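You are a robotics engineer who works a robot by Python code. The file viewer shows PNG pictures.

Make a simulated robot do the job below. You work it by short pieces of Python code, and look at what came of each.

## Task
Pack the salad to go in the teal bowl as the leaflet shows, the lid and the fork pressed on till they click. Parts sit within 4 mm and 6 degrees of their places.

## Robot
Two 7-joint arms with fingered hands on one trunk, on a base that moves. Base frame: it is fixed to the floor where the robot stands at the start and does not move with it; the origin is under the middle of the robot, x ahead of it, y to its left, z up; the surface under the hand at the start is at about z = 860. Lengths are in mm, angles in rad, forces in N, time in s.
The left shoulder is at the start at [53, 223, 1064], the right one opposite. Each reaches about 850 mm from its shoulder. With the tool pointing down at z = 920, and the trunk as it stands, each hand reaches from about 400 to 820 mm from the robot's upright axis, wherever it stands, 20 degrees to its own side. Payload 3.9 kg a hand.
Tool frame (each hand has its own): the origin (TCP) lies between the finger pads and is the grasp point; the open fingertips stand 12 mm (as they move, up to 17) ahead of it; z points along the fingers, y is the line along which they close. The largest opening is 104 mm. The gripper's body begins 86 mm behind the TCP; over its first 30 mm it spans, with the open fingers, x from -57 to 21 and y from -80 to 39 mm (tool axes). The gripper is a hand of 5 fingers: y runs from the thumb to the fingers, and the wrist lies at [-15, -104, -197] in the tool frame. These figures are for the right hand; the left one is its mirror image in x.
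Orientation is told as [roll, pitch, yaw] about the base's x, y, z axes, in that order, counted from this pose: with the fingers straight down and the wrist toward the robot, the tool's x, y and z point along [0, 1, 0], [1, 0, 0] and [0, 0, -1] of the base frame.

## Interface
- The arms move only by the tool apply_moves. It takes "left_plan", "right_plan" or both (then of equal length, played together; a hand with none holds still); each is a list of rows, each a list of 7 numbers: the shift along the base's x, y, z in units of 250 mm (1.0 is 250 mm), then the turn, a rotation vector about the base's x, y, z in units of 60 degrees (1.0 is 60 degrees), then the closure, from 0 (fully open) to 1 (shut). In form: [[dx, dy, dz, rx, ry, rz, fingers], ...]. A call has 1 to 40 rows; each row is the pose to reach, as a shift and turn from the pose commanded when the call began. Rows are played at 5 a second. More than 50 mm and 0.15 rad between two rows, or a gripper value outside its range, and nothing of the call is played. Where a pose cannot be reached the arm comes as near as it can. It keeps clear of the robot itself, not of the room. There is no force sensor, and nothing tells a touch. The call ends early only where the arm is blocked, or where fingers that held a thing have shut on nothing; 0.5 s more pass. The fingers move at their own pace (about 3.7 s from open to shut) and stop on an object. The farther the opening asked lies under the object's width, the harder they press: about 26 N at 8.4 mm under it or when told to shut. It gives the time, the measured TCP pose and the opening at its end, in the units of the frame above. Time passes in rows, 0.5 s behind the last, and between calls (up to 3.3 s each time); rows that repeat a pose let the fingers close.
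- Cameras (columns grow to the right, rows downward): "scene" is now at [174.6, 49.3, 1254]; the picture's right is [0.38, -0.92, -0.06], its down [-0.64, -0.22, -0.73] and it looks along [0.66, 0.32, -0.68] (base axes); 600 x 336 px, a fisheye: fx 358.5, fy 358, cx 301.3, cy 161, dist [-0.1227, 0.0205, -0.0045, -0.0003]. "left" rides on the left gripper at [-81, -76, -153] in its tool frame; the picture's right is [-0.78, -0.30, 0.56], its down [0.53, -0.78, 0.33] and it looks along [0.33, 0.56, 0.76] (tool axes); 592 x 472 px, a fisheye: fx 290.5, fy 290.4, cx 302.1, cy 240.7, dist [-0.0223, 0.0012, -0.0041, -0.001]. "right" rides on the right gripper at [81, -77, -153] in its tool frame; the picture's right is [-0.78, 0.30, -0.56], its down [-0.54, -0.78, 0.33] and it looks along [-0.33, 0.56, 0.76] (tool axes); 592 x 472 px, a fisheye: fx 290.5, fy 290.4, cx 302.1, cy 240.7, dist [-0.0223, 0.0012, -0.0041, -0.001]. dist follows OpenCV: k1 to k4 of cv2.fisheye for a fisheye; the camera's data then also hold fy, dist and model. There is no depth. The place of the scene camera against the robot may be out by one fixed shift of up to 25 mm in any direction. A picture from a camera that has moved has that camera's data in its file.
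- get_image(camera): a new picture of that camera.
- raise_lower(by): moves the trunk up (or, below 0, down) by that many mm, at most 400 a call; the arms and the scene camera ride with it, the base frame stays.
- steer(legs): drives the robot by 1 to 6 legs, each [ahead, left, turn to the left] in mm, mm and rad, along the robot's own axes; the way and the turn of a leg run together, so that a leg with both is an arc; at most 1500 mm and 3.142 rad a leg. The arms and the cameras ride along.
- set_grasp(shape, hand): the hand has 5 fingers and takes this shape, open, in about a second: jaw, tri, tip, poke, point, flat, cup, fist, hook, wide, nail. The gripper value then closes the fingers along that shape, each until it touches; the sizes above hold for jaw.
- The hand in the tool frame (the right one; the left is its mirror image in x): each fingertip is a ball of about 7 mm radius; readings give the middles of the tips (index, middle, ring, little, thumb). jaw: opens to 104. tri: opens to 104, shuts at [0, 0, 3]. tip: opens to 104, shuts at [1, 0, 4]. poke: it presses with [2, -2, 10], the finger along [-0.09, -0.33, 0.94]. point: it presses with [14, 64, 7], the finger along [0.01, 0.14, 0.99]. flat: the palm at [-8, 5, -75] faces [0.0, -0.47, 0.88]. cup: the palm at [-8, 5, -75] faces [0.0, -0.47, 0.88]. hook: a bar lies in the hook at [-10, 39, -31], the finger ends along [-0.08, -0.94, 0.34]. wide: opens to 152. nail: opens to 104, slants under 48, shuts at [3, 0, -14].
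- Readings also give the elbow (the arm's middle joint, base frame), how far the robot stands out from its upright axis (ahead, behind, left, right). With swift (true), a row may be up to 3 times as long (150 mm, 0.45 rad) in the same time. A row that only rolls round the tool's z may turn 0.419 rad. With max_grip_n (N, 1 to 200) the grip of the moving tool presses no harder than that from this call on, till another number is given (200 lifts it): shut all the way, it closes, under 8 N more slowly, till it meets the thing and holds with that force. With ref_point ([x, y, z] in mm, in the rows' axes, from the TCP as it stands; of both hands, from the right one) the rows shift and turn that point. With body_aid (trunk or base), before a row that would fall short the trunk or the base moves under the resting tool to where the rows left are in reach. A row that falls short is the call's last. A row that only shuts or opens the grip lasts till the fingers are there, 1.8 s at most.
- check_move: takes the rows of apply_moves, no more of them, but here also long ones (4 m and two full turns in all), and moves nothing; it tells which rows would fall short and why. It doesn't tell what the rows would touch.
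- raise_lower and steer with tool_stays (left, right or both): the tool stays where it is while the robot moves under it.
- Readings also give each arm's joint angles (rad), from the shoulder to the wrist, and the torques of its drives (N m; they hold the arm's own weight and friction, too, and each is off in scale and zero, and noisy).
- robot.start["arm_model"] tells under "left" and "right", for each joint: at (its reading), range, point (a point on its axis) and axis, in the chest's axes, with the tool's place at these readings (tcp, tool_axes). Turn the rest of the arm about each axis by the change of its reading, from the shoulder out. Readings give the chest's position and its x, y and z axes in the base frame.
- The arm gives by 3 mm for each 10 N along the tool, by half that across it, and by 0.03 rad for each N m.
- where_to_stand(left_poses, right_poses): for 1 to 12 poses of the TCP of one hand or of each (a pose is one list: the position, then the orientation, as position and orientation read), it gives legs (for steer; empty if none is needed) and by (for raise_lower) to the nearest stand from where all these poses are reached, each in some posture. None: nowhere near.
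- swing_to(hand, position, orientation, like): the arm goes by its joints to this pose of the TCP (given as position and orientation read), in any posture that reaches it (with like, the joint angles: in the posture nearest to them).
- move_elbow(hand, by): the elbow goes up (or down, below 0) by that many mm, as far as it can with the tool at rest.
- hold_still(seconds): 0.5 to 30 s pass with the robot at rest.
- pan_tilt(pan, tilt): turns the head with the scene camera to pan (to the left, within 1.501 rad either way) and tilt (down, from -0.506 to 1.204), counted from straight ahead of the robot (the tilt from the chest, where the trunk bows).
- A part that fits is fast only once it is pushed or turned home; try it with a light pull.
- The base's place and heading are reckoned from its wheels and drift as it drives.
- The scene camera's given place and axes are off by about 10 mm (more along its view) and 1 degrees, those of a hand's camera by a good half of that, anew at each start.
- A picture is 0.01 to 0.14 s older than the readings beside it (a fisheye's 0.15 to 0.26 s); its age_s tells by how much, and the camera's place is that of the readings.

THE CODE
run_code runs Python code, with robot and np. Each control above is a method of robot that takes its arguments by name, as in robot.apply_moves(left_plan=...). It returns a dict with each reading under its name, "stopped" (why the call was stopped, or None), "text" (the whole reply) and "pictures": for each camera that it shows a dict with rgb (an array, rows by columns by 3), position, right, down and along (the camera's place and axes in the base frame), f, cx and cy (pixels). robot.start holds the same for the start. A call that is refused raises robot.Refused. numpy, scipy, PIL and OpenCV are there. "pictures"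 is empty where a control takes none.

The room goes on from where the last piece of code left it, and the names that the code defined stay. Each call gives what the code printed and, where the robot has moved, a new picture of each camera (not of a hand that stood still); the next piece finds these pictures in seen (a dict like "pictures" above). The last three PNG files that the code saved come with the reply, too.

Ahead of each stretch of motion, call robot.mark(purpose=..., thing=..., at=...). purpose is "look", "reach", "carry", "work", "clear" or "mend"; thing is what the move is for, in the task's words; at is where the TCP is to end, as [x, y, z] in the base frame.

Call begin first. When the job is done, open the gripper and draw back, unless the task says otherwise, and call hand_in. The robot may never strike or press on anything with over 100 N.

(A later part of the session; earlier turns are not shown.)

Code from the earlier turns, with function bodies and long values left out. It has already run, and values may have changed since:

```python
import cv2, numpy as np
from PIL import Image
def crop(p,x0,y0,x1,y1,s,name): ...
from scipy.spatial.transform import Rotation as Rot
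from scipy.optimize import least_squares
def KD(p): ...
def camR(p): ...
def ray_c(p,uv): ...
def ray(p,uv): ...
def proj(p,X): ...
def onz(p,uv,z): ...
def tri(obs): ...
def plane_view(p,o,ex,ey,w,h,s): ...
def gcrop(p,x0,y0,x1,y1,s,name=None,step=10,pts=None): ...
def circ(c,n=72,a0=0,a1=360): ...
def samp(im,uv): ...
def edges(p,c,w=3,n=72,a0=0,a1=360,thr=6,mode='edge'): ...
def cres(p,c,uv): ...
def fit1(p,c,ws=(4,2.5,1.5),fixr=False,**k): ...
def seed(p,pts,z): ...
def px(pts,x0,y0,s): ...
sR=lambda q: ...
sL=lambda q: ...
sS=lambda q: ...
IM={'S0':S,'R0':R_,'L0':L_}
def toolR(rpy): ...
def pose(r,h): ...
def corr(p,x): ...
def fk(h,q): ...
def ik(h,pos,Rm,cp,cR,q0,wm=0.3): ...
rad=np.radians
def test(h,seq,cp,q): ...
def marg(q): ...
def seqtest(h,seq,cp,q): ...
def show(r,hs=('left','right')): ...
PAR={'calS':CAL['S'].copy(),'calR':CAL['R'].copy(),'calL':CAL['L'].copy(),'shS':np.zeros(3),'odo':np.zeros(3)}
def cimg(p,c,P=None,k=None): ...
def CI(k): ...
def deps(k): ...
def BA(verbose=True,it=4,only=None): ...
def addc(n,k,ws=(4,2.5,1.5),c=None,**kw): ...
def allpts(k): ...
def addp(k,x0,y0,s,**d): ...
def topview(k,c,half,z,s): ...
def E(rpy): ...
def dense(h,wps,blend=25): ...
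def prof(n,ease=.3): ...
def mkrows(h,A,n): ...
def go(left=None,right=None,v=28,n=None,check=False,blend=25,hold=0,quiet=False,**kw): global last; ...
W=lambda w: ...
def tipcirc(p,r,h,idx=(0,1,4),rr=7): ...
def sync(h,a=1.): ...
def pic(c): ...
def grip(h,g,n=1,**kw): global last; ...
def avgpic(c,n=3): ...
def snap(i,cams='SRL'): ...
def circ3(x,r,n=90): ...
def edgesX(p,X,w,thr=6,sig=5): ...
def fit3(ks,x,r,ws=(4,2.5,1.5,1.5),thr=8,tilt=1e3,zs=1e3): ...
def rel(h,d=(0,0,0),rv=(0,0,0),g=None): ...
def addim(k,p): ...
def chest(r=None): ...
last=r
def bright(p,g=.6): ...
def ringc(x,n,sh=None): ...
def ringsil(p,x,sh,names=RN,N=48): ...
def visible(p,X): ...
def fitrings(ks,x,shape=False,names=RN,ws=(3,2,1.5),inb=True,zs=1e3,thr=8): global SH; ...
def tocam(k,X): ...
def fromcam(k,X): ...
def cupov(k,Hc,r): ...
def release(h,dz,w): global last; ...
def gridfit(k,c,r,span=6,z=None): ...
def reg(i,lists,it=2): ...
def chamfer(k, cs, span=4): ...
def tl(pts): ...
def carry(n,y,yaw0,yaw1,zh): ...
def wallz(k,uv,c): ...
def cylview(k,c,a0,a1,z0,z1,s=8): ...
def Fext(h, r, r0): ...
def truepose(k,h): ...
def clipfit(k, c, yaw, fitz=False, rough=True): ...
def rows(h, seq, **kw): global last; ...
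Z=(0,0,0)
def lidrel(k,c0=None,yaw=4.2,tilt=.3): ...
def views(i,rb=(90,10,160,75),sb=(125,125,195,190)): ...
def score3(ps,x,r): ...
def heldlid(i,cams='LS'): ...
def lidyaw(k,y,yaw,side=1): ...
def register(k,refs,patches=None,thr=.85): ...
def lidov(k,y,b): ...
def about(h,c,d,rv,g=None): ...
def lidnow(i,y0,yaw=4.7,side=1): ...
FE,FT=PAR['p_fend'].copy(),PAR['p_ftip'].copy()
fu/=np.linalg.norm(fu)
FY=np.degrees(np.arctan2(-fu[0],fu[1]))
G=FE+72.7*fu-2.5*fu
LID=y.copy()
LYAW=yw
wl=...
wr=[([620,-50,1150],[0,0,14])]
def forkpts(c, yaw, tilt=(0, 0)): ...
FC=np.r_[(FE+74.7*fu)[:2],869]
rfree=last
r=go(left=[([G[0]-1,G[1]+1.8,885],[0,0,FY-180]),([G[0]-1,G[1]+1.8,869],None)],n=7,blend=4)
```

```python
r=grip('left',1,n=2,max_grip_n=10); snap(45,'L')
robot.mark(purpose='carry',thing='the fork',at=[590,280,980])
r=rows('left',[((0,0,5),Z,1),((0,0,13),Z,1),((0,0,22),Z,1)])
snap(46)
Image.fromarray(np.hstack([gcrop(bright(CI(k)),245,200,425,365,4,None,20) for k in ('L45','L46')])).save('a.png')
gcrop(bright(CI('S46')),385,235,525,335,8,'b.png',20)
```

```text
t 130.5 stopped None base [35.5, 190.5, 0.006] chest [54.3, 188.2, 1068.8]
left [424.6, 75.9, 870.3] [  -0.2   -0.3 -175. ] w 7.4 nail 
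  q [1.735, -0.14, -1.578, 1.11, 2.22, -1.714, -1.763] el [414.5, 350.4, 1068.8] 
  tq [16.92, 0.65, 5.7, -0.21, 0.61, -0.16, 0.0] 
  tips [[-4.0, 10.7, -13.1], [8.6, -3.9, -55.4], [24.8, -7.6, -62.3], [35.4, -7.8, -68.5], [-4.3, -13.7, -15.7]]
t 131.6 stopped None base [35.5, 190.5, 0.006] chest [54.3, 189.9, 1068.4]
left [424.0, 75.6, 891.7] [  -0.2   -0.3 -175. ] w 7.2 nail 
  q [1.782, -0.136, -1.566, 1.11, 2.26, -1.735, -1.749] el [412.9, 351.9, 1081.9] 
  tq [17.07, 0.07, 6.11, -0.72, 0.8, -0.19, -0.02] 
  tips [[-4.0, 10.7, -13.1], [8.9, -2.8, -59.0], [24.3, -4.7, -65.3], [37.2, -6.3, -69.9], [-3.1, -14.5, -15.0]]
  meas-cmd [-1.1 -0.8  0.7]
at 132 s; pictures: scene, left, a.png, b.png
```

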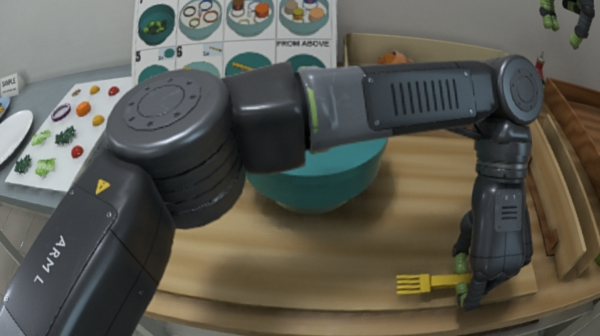

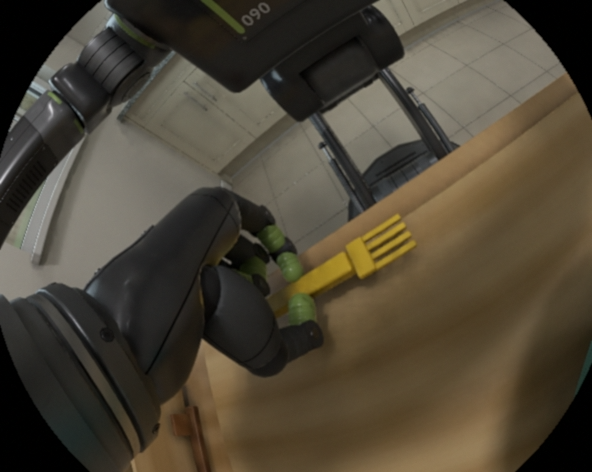

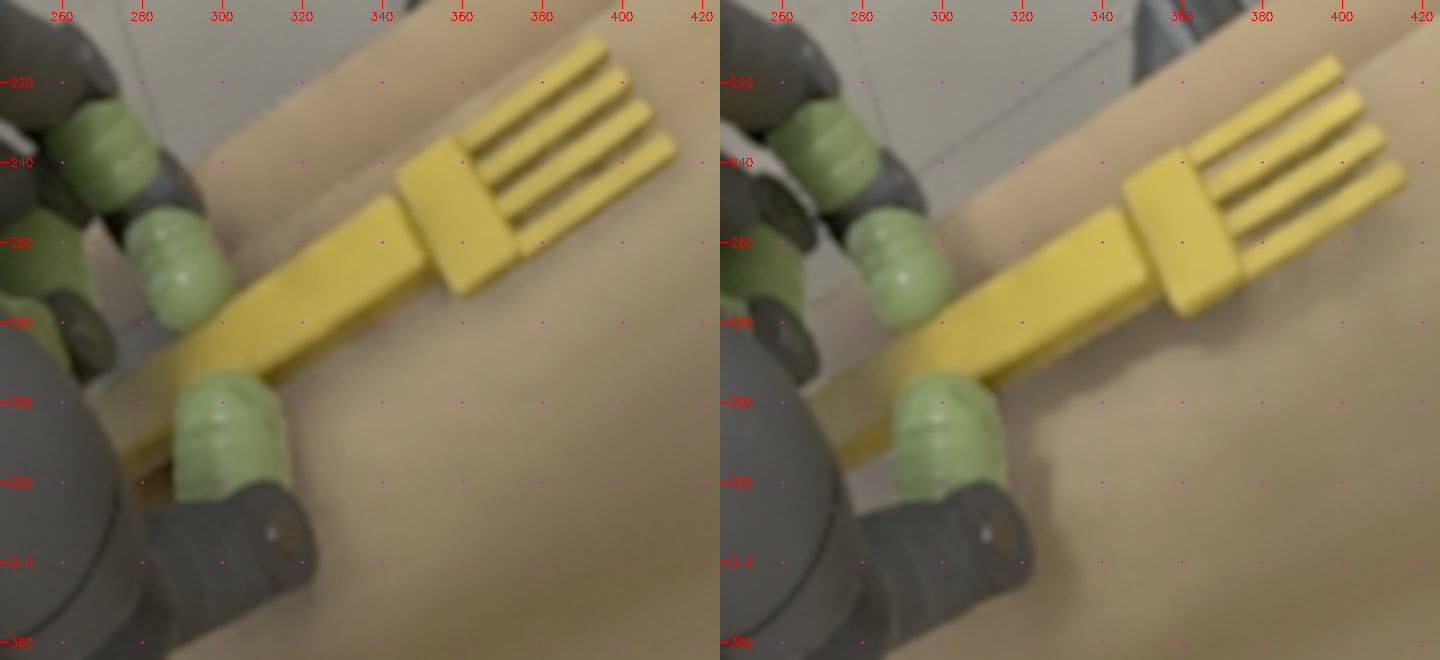

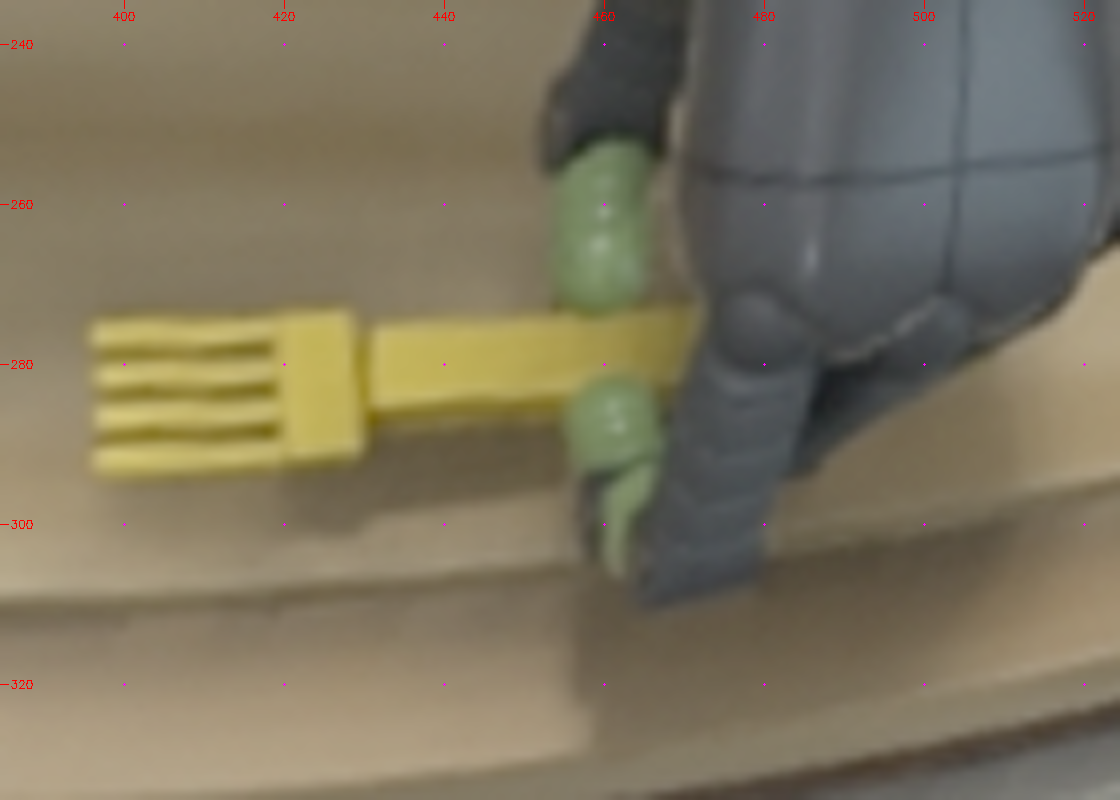

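```python
wl=[([G[0]+6,G[1]+8,975],[0,0,-158]),([500,165,1025],[0,0,-92]),([588,272,1022],[0,0,-4]),([591.7,278.6,994],[0,0,3])]
t=go(left=wl,check=True,n=36,blend=18)
if 'every row is in reach' in t: r=go(left=wl,n=36,blend=18)
snap(47); rfree=last
register('S47',['S26','S12']); register('R47',['R8','R1']); register('L47',['L12','L26'])
for ks in (['L47'],['S47'],['R47'],['L47','S47','R47']): y,o=fit3(ks,LID,98.64,ws=(3,2,1.5,1),thr=3)
gcrop(bright(CI('L47')),245,195,445,355,7,'a.png',20)
gcrop(bright(CI('S47')),245,70,385,140,10,'b.png',20)
gcrop(bright(CI('R47')),0,85,110,205,9,'c.png',20)
```

```text
36 rows: every row is in reach
left fingertips at the last pose, as now bent (base frame): [[602.0, 274.0, 1007.0], [588.0, 287.0, 1053.0], [585.0, 302.0, 1059.0], [584.0, 314.0, 1064.0], [578.0, 274.0, 1009.0]]
t 139.2 stopped None base [35.5, 190.5, 0.006] chest [54.2, 189.9, 1069.4]
left [590.9, 280.4, 994.1] [-0.1  0.1  3.3] w 7.3 nail 
  q [2.492, 0.407, -2.169, 1.759, 1.58, -1.04, 1.356] el [317.0, 530.9, 1272.4] 
  tq [14.81, -0.7, 5.07, -4.35, -0.53, 0.1, 0.05] 
  tips [[-4.0, 10.7, -13.1], [8.9, -2.8, -59.0], [24.3, -4.7, -65.3], [37.2, -6.3, -69.9], [-3.2, -15.8, -14.1]]
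  meas-cmd left [-0.8  1.8  0.1] [-0.06  0.05  0.32]
reg S47 14 [ 0.2  0.2 -0.3  0.3  0.  -0.2] rms px 0.15
reg R47 22 [ 0.7  0.4  0.5 -0.1  1.5 -0.1] rms px 0.29
reg L47 29 [ 0.2  0.9 -1.7  1.4  0.7  2.1] rms px 0.52
['L47'] [590.72 274.29 979.43   0.16  -0.25] {'L47': 73}
['S47'] [590.11 275.41 979.61   0.04   0.09] {'S47': 76}
['R47'] [591.21 275.24 977.8   -0.15  -0.68] {'R47': 48}
['L47', 'S47', 'R47'] [590.77 274.55 979.49  -0.    -0.19] {'L47': 70, 'S47': 59, 'R47': 48}
at 139 s; pictures: scene, left, a.png, b.png, c.png
```

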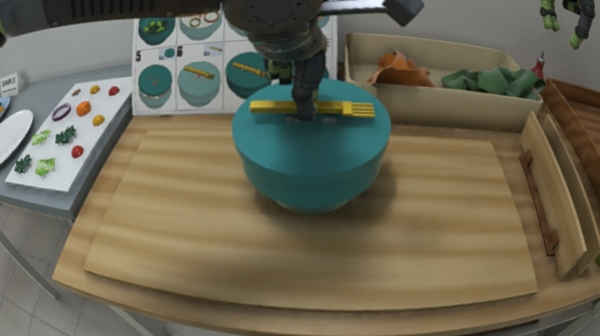

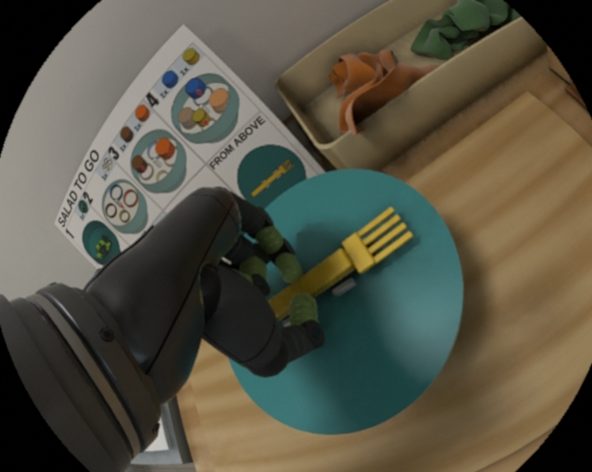

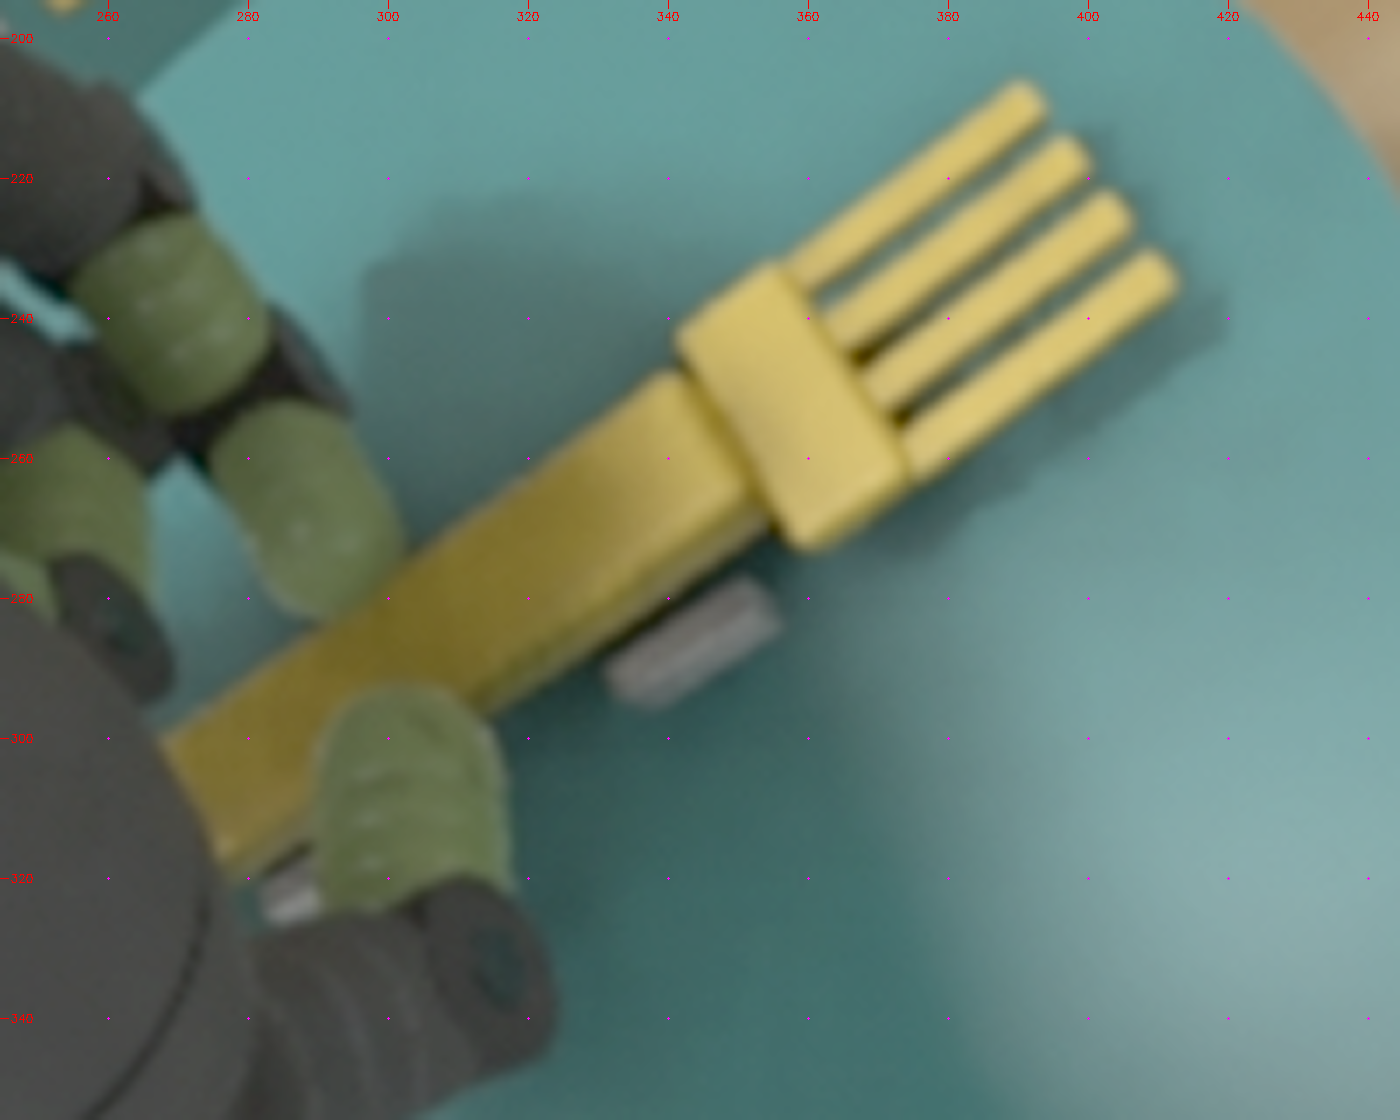

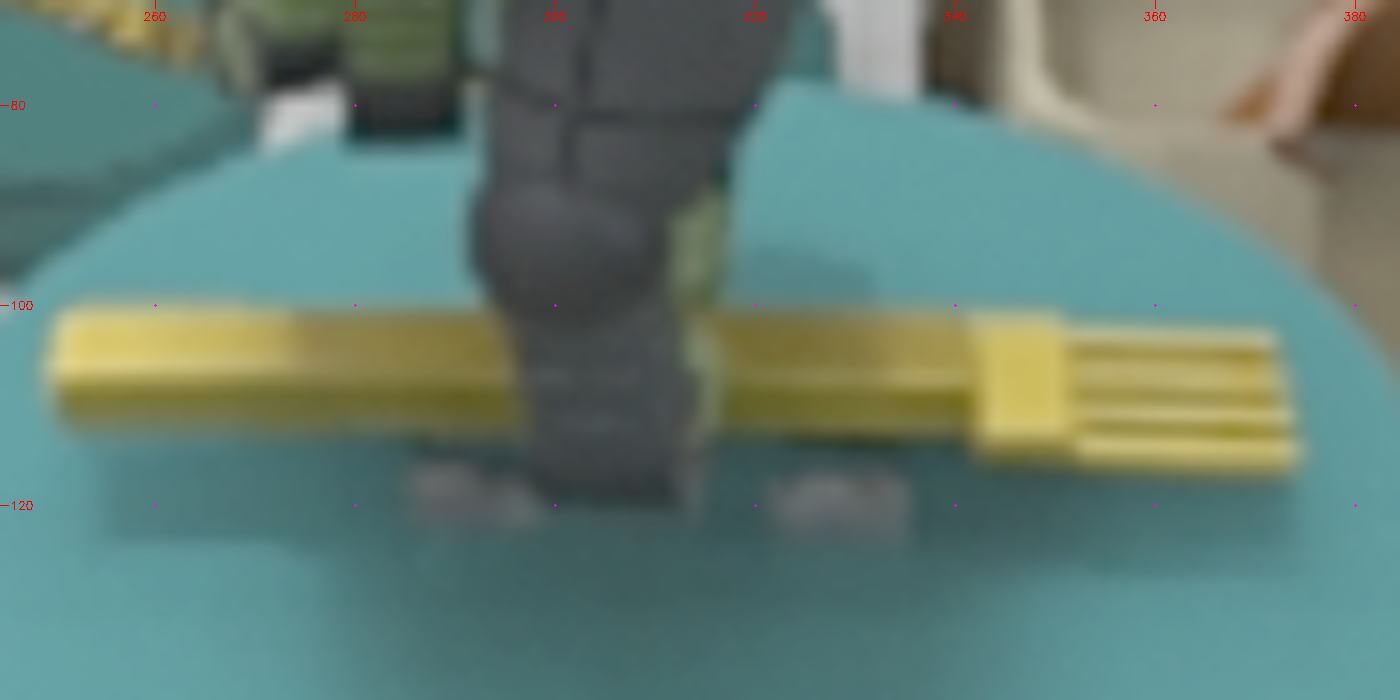

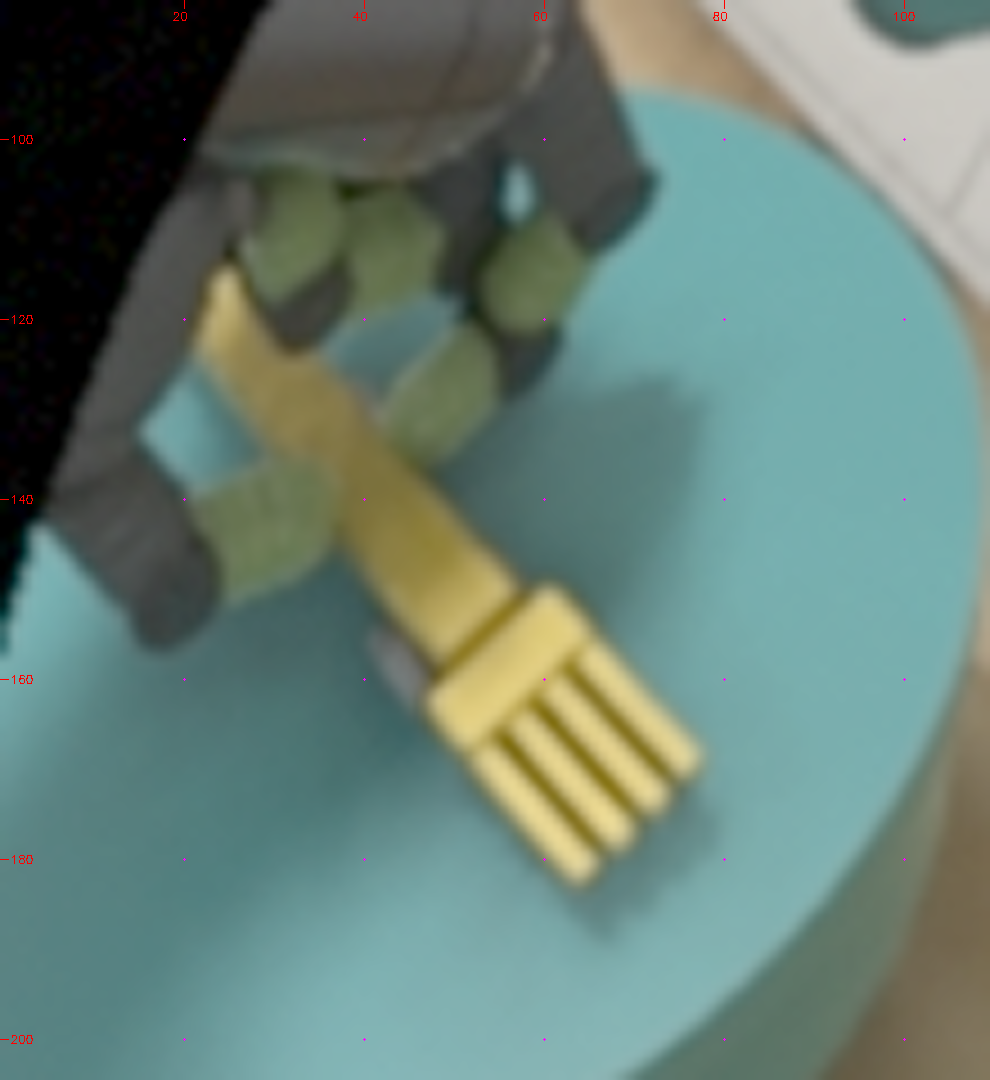

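```python
LID=np.array([590.5,275.0,979.6,0,0])
def onlid(k,L=None):
    L=LID if L is None else L; n0=PAR['n'+k].copy(); X=circ3(L,98.64,120)
    for w in (3,1.5,1):
        q,nr,ok=edgesX(CI(k),X,w,3)
        def f(x):
            P=dict(PAR); P['n'+k]=x; r=((proj(cimg(IM[k],k[0],P,k),X)-q)*nr).sum(1)[ok]/.4; return np.r_[np.sign(r)*np.sqrt(np.log1p(r**2)),(x-n0)/[.8,.8,.8,1.5,1.5,1.5]]
        PAR['n'+k]=least_squares(f,PAR['n'+k]).x
    print('onlid',k,(PAR['n'+k]-n0).round(1))
register('R43',['R8','R1'])
for k in ('L47','S47','R47','R43','L42','R42','S42'): onlid(k)
for k,s in (('R43',1),('R43',-1),('L42',1),('R42',1)): lidyaw(k,LID,5.7,s)
FD=np.array([6.9,8,36,48,12,4,74.7,3.,4.])  # half width, height, neck, head end, head half width, head height, tip, tine height, tine width
def forkR(x): return Rot.from_euler('z',rad(x[5]-90))*Rot.from_euler('yx',rad([x[3],x[4]]))
def forkboxes(x,D):
    B=[(-74.7,D[2],-D[0],D[0],D[1]),(D[2],D[3],-D[4],D[4],D[5])]+[(D[3],D[6],c-D[8]/2,c+D[8]/2,D[7]) for c in np.linspace(-D[4]+D[8]/2,D[4]-D[8]/2,4)]
    s=np.linspace(-74.7,D[2],5); B=[(s[i],s[i+1],*B[0][2:]) for i in range(4)]+B[1:]
    return [x[:3]+forkR(x).apply([(a,b,c) for a in q[:2] for b in q[2:4] for c in (0,q[4])]) for q in B]
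def rend(p,x,D,box,ss=6):
    m=np.zeros(((box[3]-box[1])*ss,(box[2]-box[0])*ss),np.uint8)
    for V in forkboxes(x,D):
        uv=((proj(p,V)-box[:2]+.5)*ss-.5); cv2.fillConvexPoly(m,cv2.convexHull((uv*16).round().astype(np.int32)),255,cv2.LINE_8,4)
    return cv2.GaussianBlur(cv2.resize(m.astype(np.float32)/255,None,fx=1/ss,fy=1/ss,interpolation=cv2.INTER_AREA),(0,0),1.1)
def forkfit(ks,x,occ,shape=False,save='a.png'):
    global FD
    x=np.array(x,float); data=[]
    for k in ks:
        p=CI(k); uv=proj(p,np.vstack(forkboxes(x,FD))); box=np.r_[np.maximum(uv.min(0)-14,0),uv.max(0)+14].astype(int)
        im=p['rgb'][box[1]:box[3],box[0]:box[2]].astype(float); h=(im[...,0]-im[...,2])/(im[...,0]+im[...,2]+8); a=np.clip((h+.3)/.8,0,1)
        m=np.ones(a.shape,np.uint8)
        for poly in occ.get(k[0],[]): cv2.fillPoly(m,[(np.array(poly)-box[:2]).astype(np.int32)],0)
        aa=rad(LYAW); u=np.array([np.sin(aa),-np.cos(aa),0]); v=np.array([np.cos(aa),np.sin(aa),0])
        for s in (-21.9,21.9):
            V=[LID[:3]+(s+i)*u+(-9.3+j)*v+[0,0,l] for i in (-9,9) for j in (-2.5,2) for l in (0,6.6)]; cv2.fillConvexPoly(m,cv2.convexHull((proj(p,V)-box[:2]).round().astype(np.int32)),0)
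        data.append((p,box,cv2.GaussianBlur(a,(0,0),.7),m>0))
    def f(v):
        D=v[6:] if shape else FD; return np.concatenate([(rend(p,v[:6],D,b)-a)[m] for p,b,a,m in data]+([(D-FD)/1.] if shape else []))
    v=np.r_[x,FD] if shape else x
    for it in range(14):
        r0=f(v); J=np.array([(f(v+.25*e)-f(v-.25*e))/.5 for e in np.eye(len(v))]).T; v=v-np.linalg.solve(J.T@J+.05*np.eye(len(v)),J.T@r0)
    if shape: FD=v[6:]
    print(ks,v.round(2))
    if save:
        ims=[np.dstack([rend(p,v[:6],FD,b),a,.4*~m]) for p,b,a,m in data]; H=max(i.shape[0] for i in ims)
        Image.fromarray(cv2.resize((255*np.hstack([np.pad(i,((0,H-i.shape[0]),(0,3),(0,0))) for i in ims])).astype(np.uint8),None,fx=3.2,fy=3.2,interpolation=cv2.INTER_CUBIC)).save(save)
    return v[:6]
OCC={'L':[[(200,200),(290,200),(304,268),(304,285),(319,300),(330,360),(200,380),(200,340),(290,335),(287,300),(280,282),(265,292),(280,322),(270,340),(200,339)]],
     'S':[[(290,60),(320,60),(318,123),(294,123)],[(230,60),(300,60),(300,84),(268,88),(230,108)],[(335,60),(400,60),(400,112),(370,96)]],
     'R':[[(0,90),(75,90),(52,140),(38,146),(20,160),(0,150)]]}
FX=forkfit(['L47','S47','R47'],[590,276,994,0,0,6],OCC)
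FX=forkfit(['L47','S47','R47'],FX,OCC,shape=True)
for ks in (['L47','S47'],['L47','R47'],['S47','R47']): forkfit(ks,FX,OCC,save=None)
```

```text
reg R43 22 [ 0.1  0.1  0.8 -1.2  1.6  0.7] rms px 0.26
onlid L47 [-0.6  0.4  0.1 -0.8  0.4  0.1]
onlid S47 [0.3 0.  0.  0.5 0.4 0. ]
onlid R47 [-0.3 -0.3 -0.1  0.1 -0.4  0. ]
onlid R43 [ 0.4  0.3 -0.3  0.2 -0.9  0.4]
onlid L42 [-0.2 -0.2  0.3 -1.5  0.3  0.6]
onlid R42 [ 0.3  0.6 -1.2  0.2 -0.3 -0.2]
onlid S42 [ 0.1  0.1 -0.3  0.   0.3 -0.2]
yaw 5.61 5.39 r 21.82
yaw 5.1 5.17 r 22.53
yaw 5.58 6.08 r 21.91
yaw 5.35 5.51 r 21.62
['L47', 'S47', 'R47'] [588.9  273.34 993.41   1.43   3.05   7.13]
['L47', 'S47', 'R47'] [588.84 273.17 993.68   1.61   2.71   7.34   7.63   7.23  35.39  48.52  12.34   3.99  74.64   2.23   4.62]
['L47', 'S47'] [588.79 273.15 993.69   1.62   2.27   7.38]
['L47', 'R47'] [589.3  273.14 992.79   0.24   2.75   6.69]
['S47', 'R47'] [589.31 273.31 993.21   0.96   0.91   6.43]
at 139 s; pictures: a.png
```

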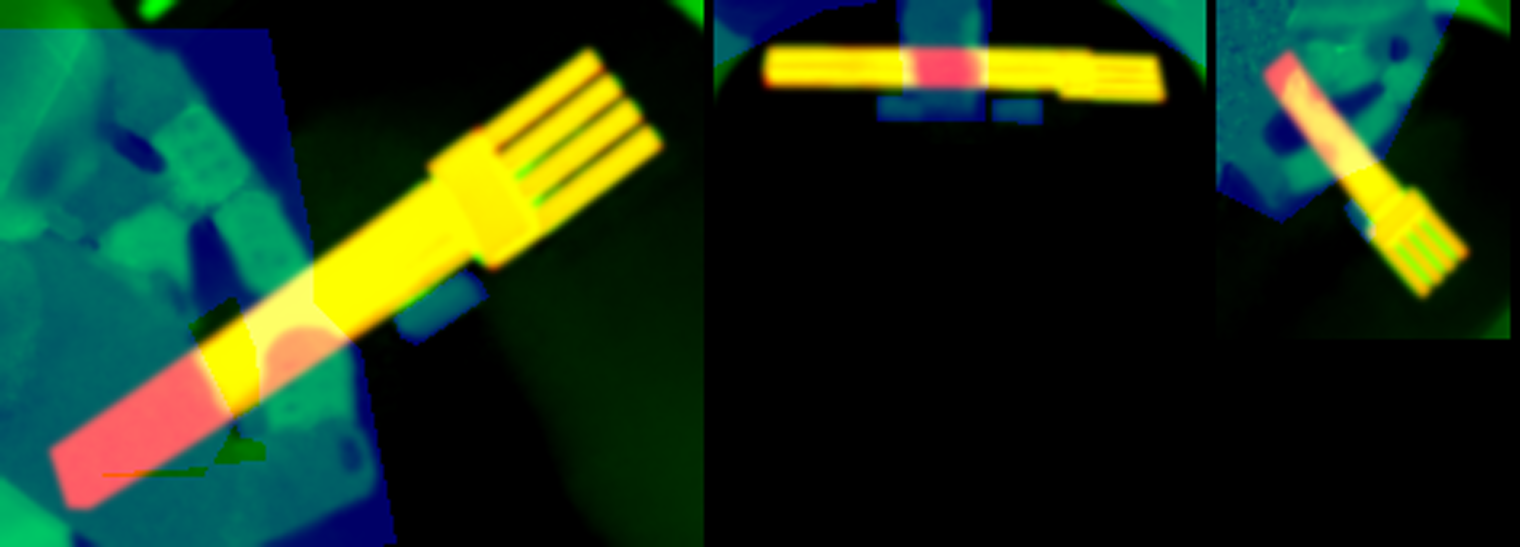

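```python
LYAW=5.5
r=go(left=[about('left',FX[:3],(1.5,1.8,-5.6),(-1.2,1.2,-1.5))],n=3)
def forknow(i,x0):
    snap(i); register('S%d'%i,['S26','S12']); register('R%d'%i,['R8','R1']); register('L%d'%i,['L12','L26'])
    ks=[c+str(i) for c in 'LSR']; fit3(ks,LID,98.64,ws=(3,2,1.5,1),thr=3)
    for k in ks: onlid(k)
    x=forkfit(ks,x0,OCC)
    for kk in (ks[:2],ks[::2],ks[1:]): forkfit(kk,x,OCC,save=None)
    gcrop(bright(CI(ks[0])),245,195,445,355,6,'b.png',20)
    Image.fromarray(np.hstack([gcrop(bright(CI(ks[1])),240,60,390,160,7,None,20),gcrop(bright(CI(ks[2])),0,100,90,200,7,None,20)])).save('c.png')
    return x
FX=forknow(48,[590.5,275,988,0,0,5.5])
```

```text
t 140.2 stopped None base [35.5, 190.5, 0.006] chest [54.3, 189.9, 1069.4]
left [593.4, 278.8, 988.3] [-1.1  1.2  1.9] w 7.4 nail 
  q [2.47, 0.426, -2.162, 1.745, 1.592, -1.019, 1.314] el [320.8, 537.2, 1261.3] 
  tq [15.36, -0.07, 5.63, -3.61, -0.64, 0.18, 0.04] 
  tips [[-4.0, 10.7, -13.1], [8.9, -2.8, -59.0], [24.3, -4.7, -65.3], [37.2, -6.3, -69.9], [-2.6, -13.9, -13.7]]
  meas-cmd left [ 0.  -1.6  0.1] [ 0.01 -0.04  0.4 ]
reg S48 11 [ 0.1 -0.1 -0.5 -0.2 -0.1 -0. ] rms px 0.12
reg R48 21 [ 1.2  0.6 -0.3 -0.3  1.3 -0.7] rms px 0.27
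reg L48 29 [ 1.8  0.7 -2.4  0.  -0.5  1.6] rms px 0.48
['L48', 'S48', 'R48'] [590.68 274.97 979.44   0.27  -0.05] {'L48': 70, 'S48': 74, 'R48': 44}
onlid L48 [ 0.  -0.1  0.  -0.8  0.6  0.4]
onlid S48 [ 0.2  0.1 -0.   0.2  0.6 -0.3]
onlid R48 [-0.4 -0.6 -0.  -0.1 -0.7  0.2]
['L48', 'S48', 'R48'] [590.79 273.48 988.14  -0.    -2.38   3.71]
['L48', 'S48'] [590.56 273.47 988.26   0.57  -3.7    4.2 ]
['L48', 'R48'] [589.68 273.36 989.9    0.44  -4.08   4.25]
['S48', 'R48'] [591.12 273.62 987.87   0.14  -1.05   3.43]
at 140 s; pictures: scene, left, a.png, b.png, c.png
```

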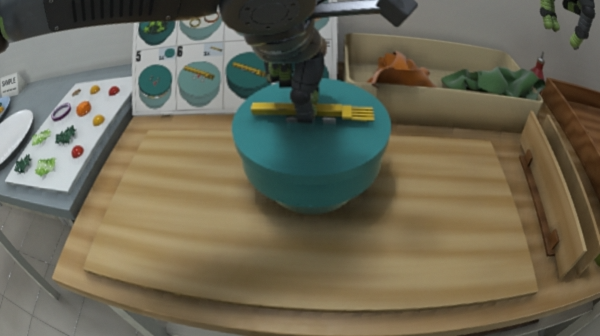

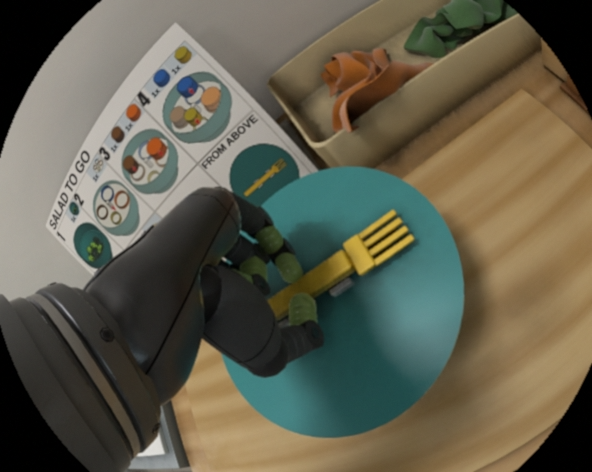

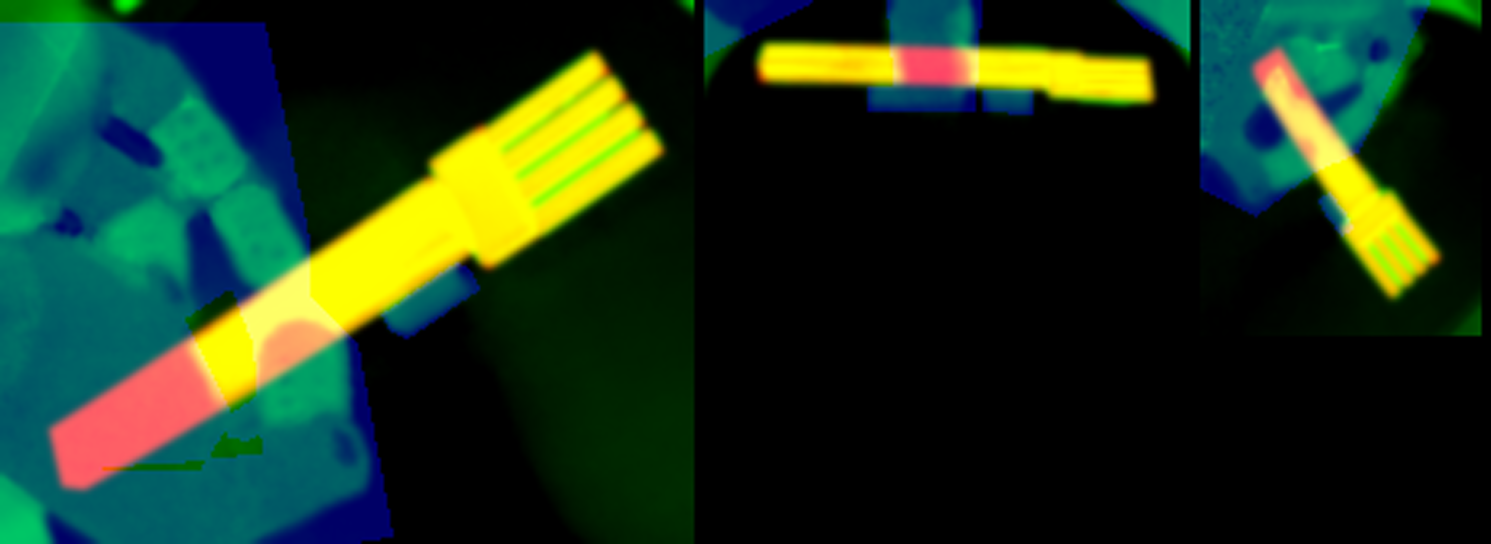

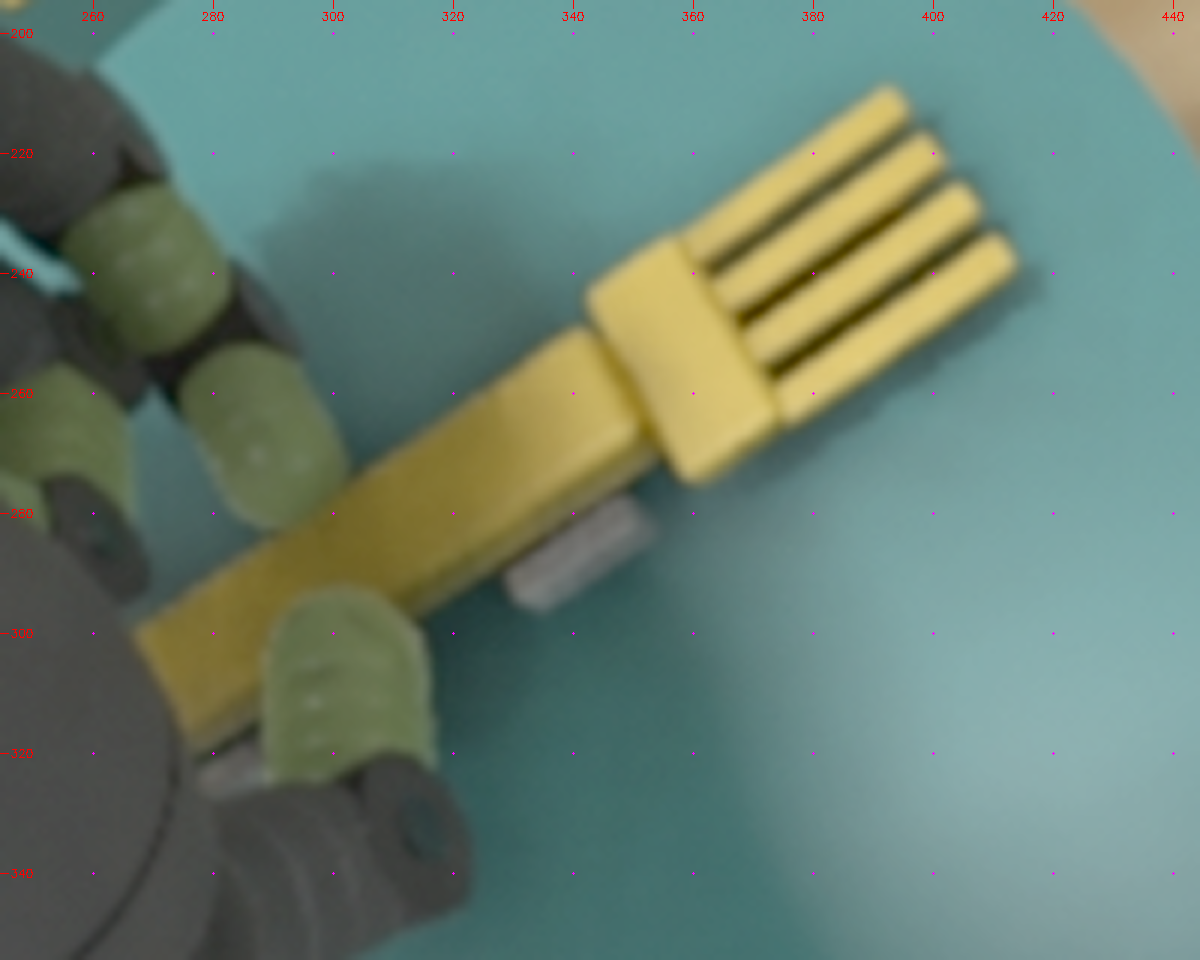

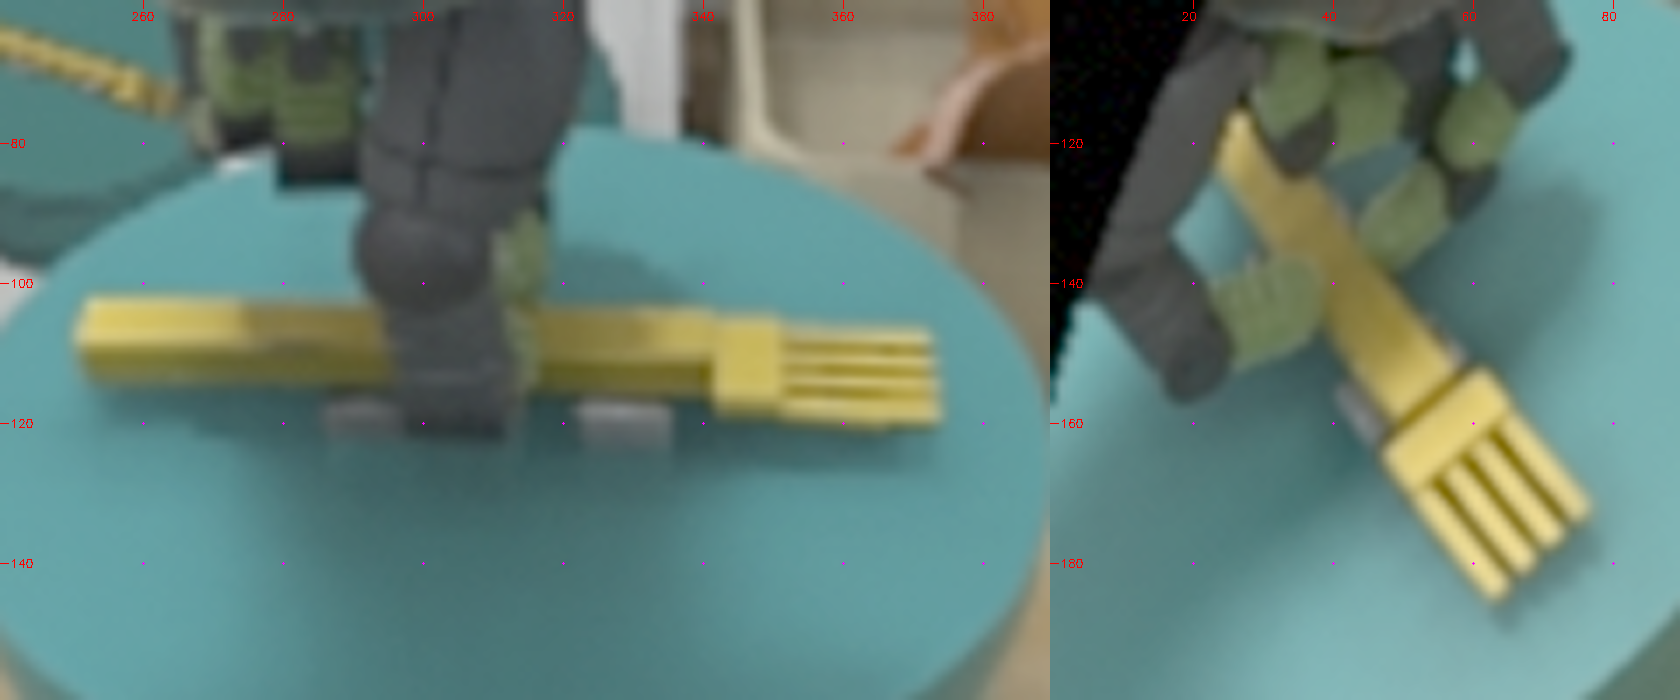

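```python
rfree=last
w1=about('left',FX[:3],(-.2,1.3,-.8),(0,-.6,1.2)); w2=(w1[0]+[0,0,-8.2],w1[1],None)
r=go(left=[w1,w2],n=5,blend=1); print(Fext('left',r,rfree))
FX=forknow(49,[590.5,275,981,0,0,5.5])
```

```text
t 141.7 stopped None base [35.5, 190.5, 0.006] chest [53.8, 189.6, 1069.4]
left [592.7, 281.4, 980.8] [-1.   0.8  2.9] w 7.7 nail 
  q [2.463, 0.426, -2.175, 1.763, 1.562, -1.016, 1.356] el [322.0, 537.5, 1261.6] 
  tq [14.28, -0.55, 4.65, -4.35, -0.8, -0.02, -0.05] 
  tips [[-4.0, 10.7, -13.1], [8.9, -2.8, -59.0], [24.3, -4.7, -65.3], [37.2, -6.3, -69.9], [-2.9, -13.6, -14.8]]
  meas-cmd left [-0.4 -0.3  1.6] [0.19 0.17 0.18]
[-1.84 -1.    1.94]
reg S49 10 [ 0.1 -0.1  0.  -0.   0.2  0.1] rms px 0.10
reg R49 21 [ 1.2  0.6 -0.1 -0.4  1.5 -0.6] rms px 0.27
reg L49 26 [ 0.3  1.  -1.4 -0.2  0.2 -1.2] rms px 0.38
['L49', 'S49', 'R49'] [590.61 274.73 979.5    0.43  -0.22] {'L49': 71, 'S49': 56, 'R49': 49}
onlid L49 [-0.1  0.1  0.2 -0.8  0.5  0.3]
onlid S49 [ 0.2  0.2 -0.1  0.5  0.6 -0.2]
onlid R49 [-0.8 -0.8  0.3 -0.2 -0.1  0.1]
['L49', 'S49', 'R49'] [591.21 276.2  981.61  -0.14  -5.1    4.56]
['L49', 'S49'] [591.28 276.22 981.5   -0.22  -5.34   4.46]
['L49', 'R49'] [591.29 276.19 981.45  -0.42  -5.68   4.37]
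['S49', 'R49'] [591.74 276.52 981.2   -0.64  -4.17   3.82]
at 142 s; pictures: scene, left, a.png, b.png, c.png
```

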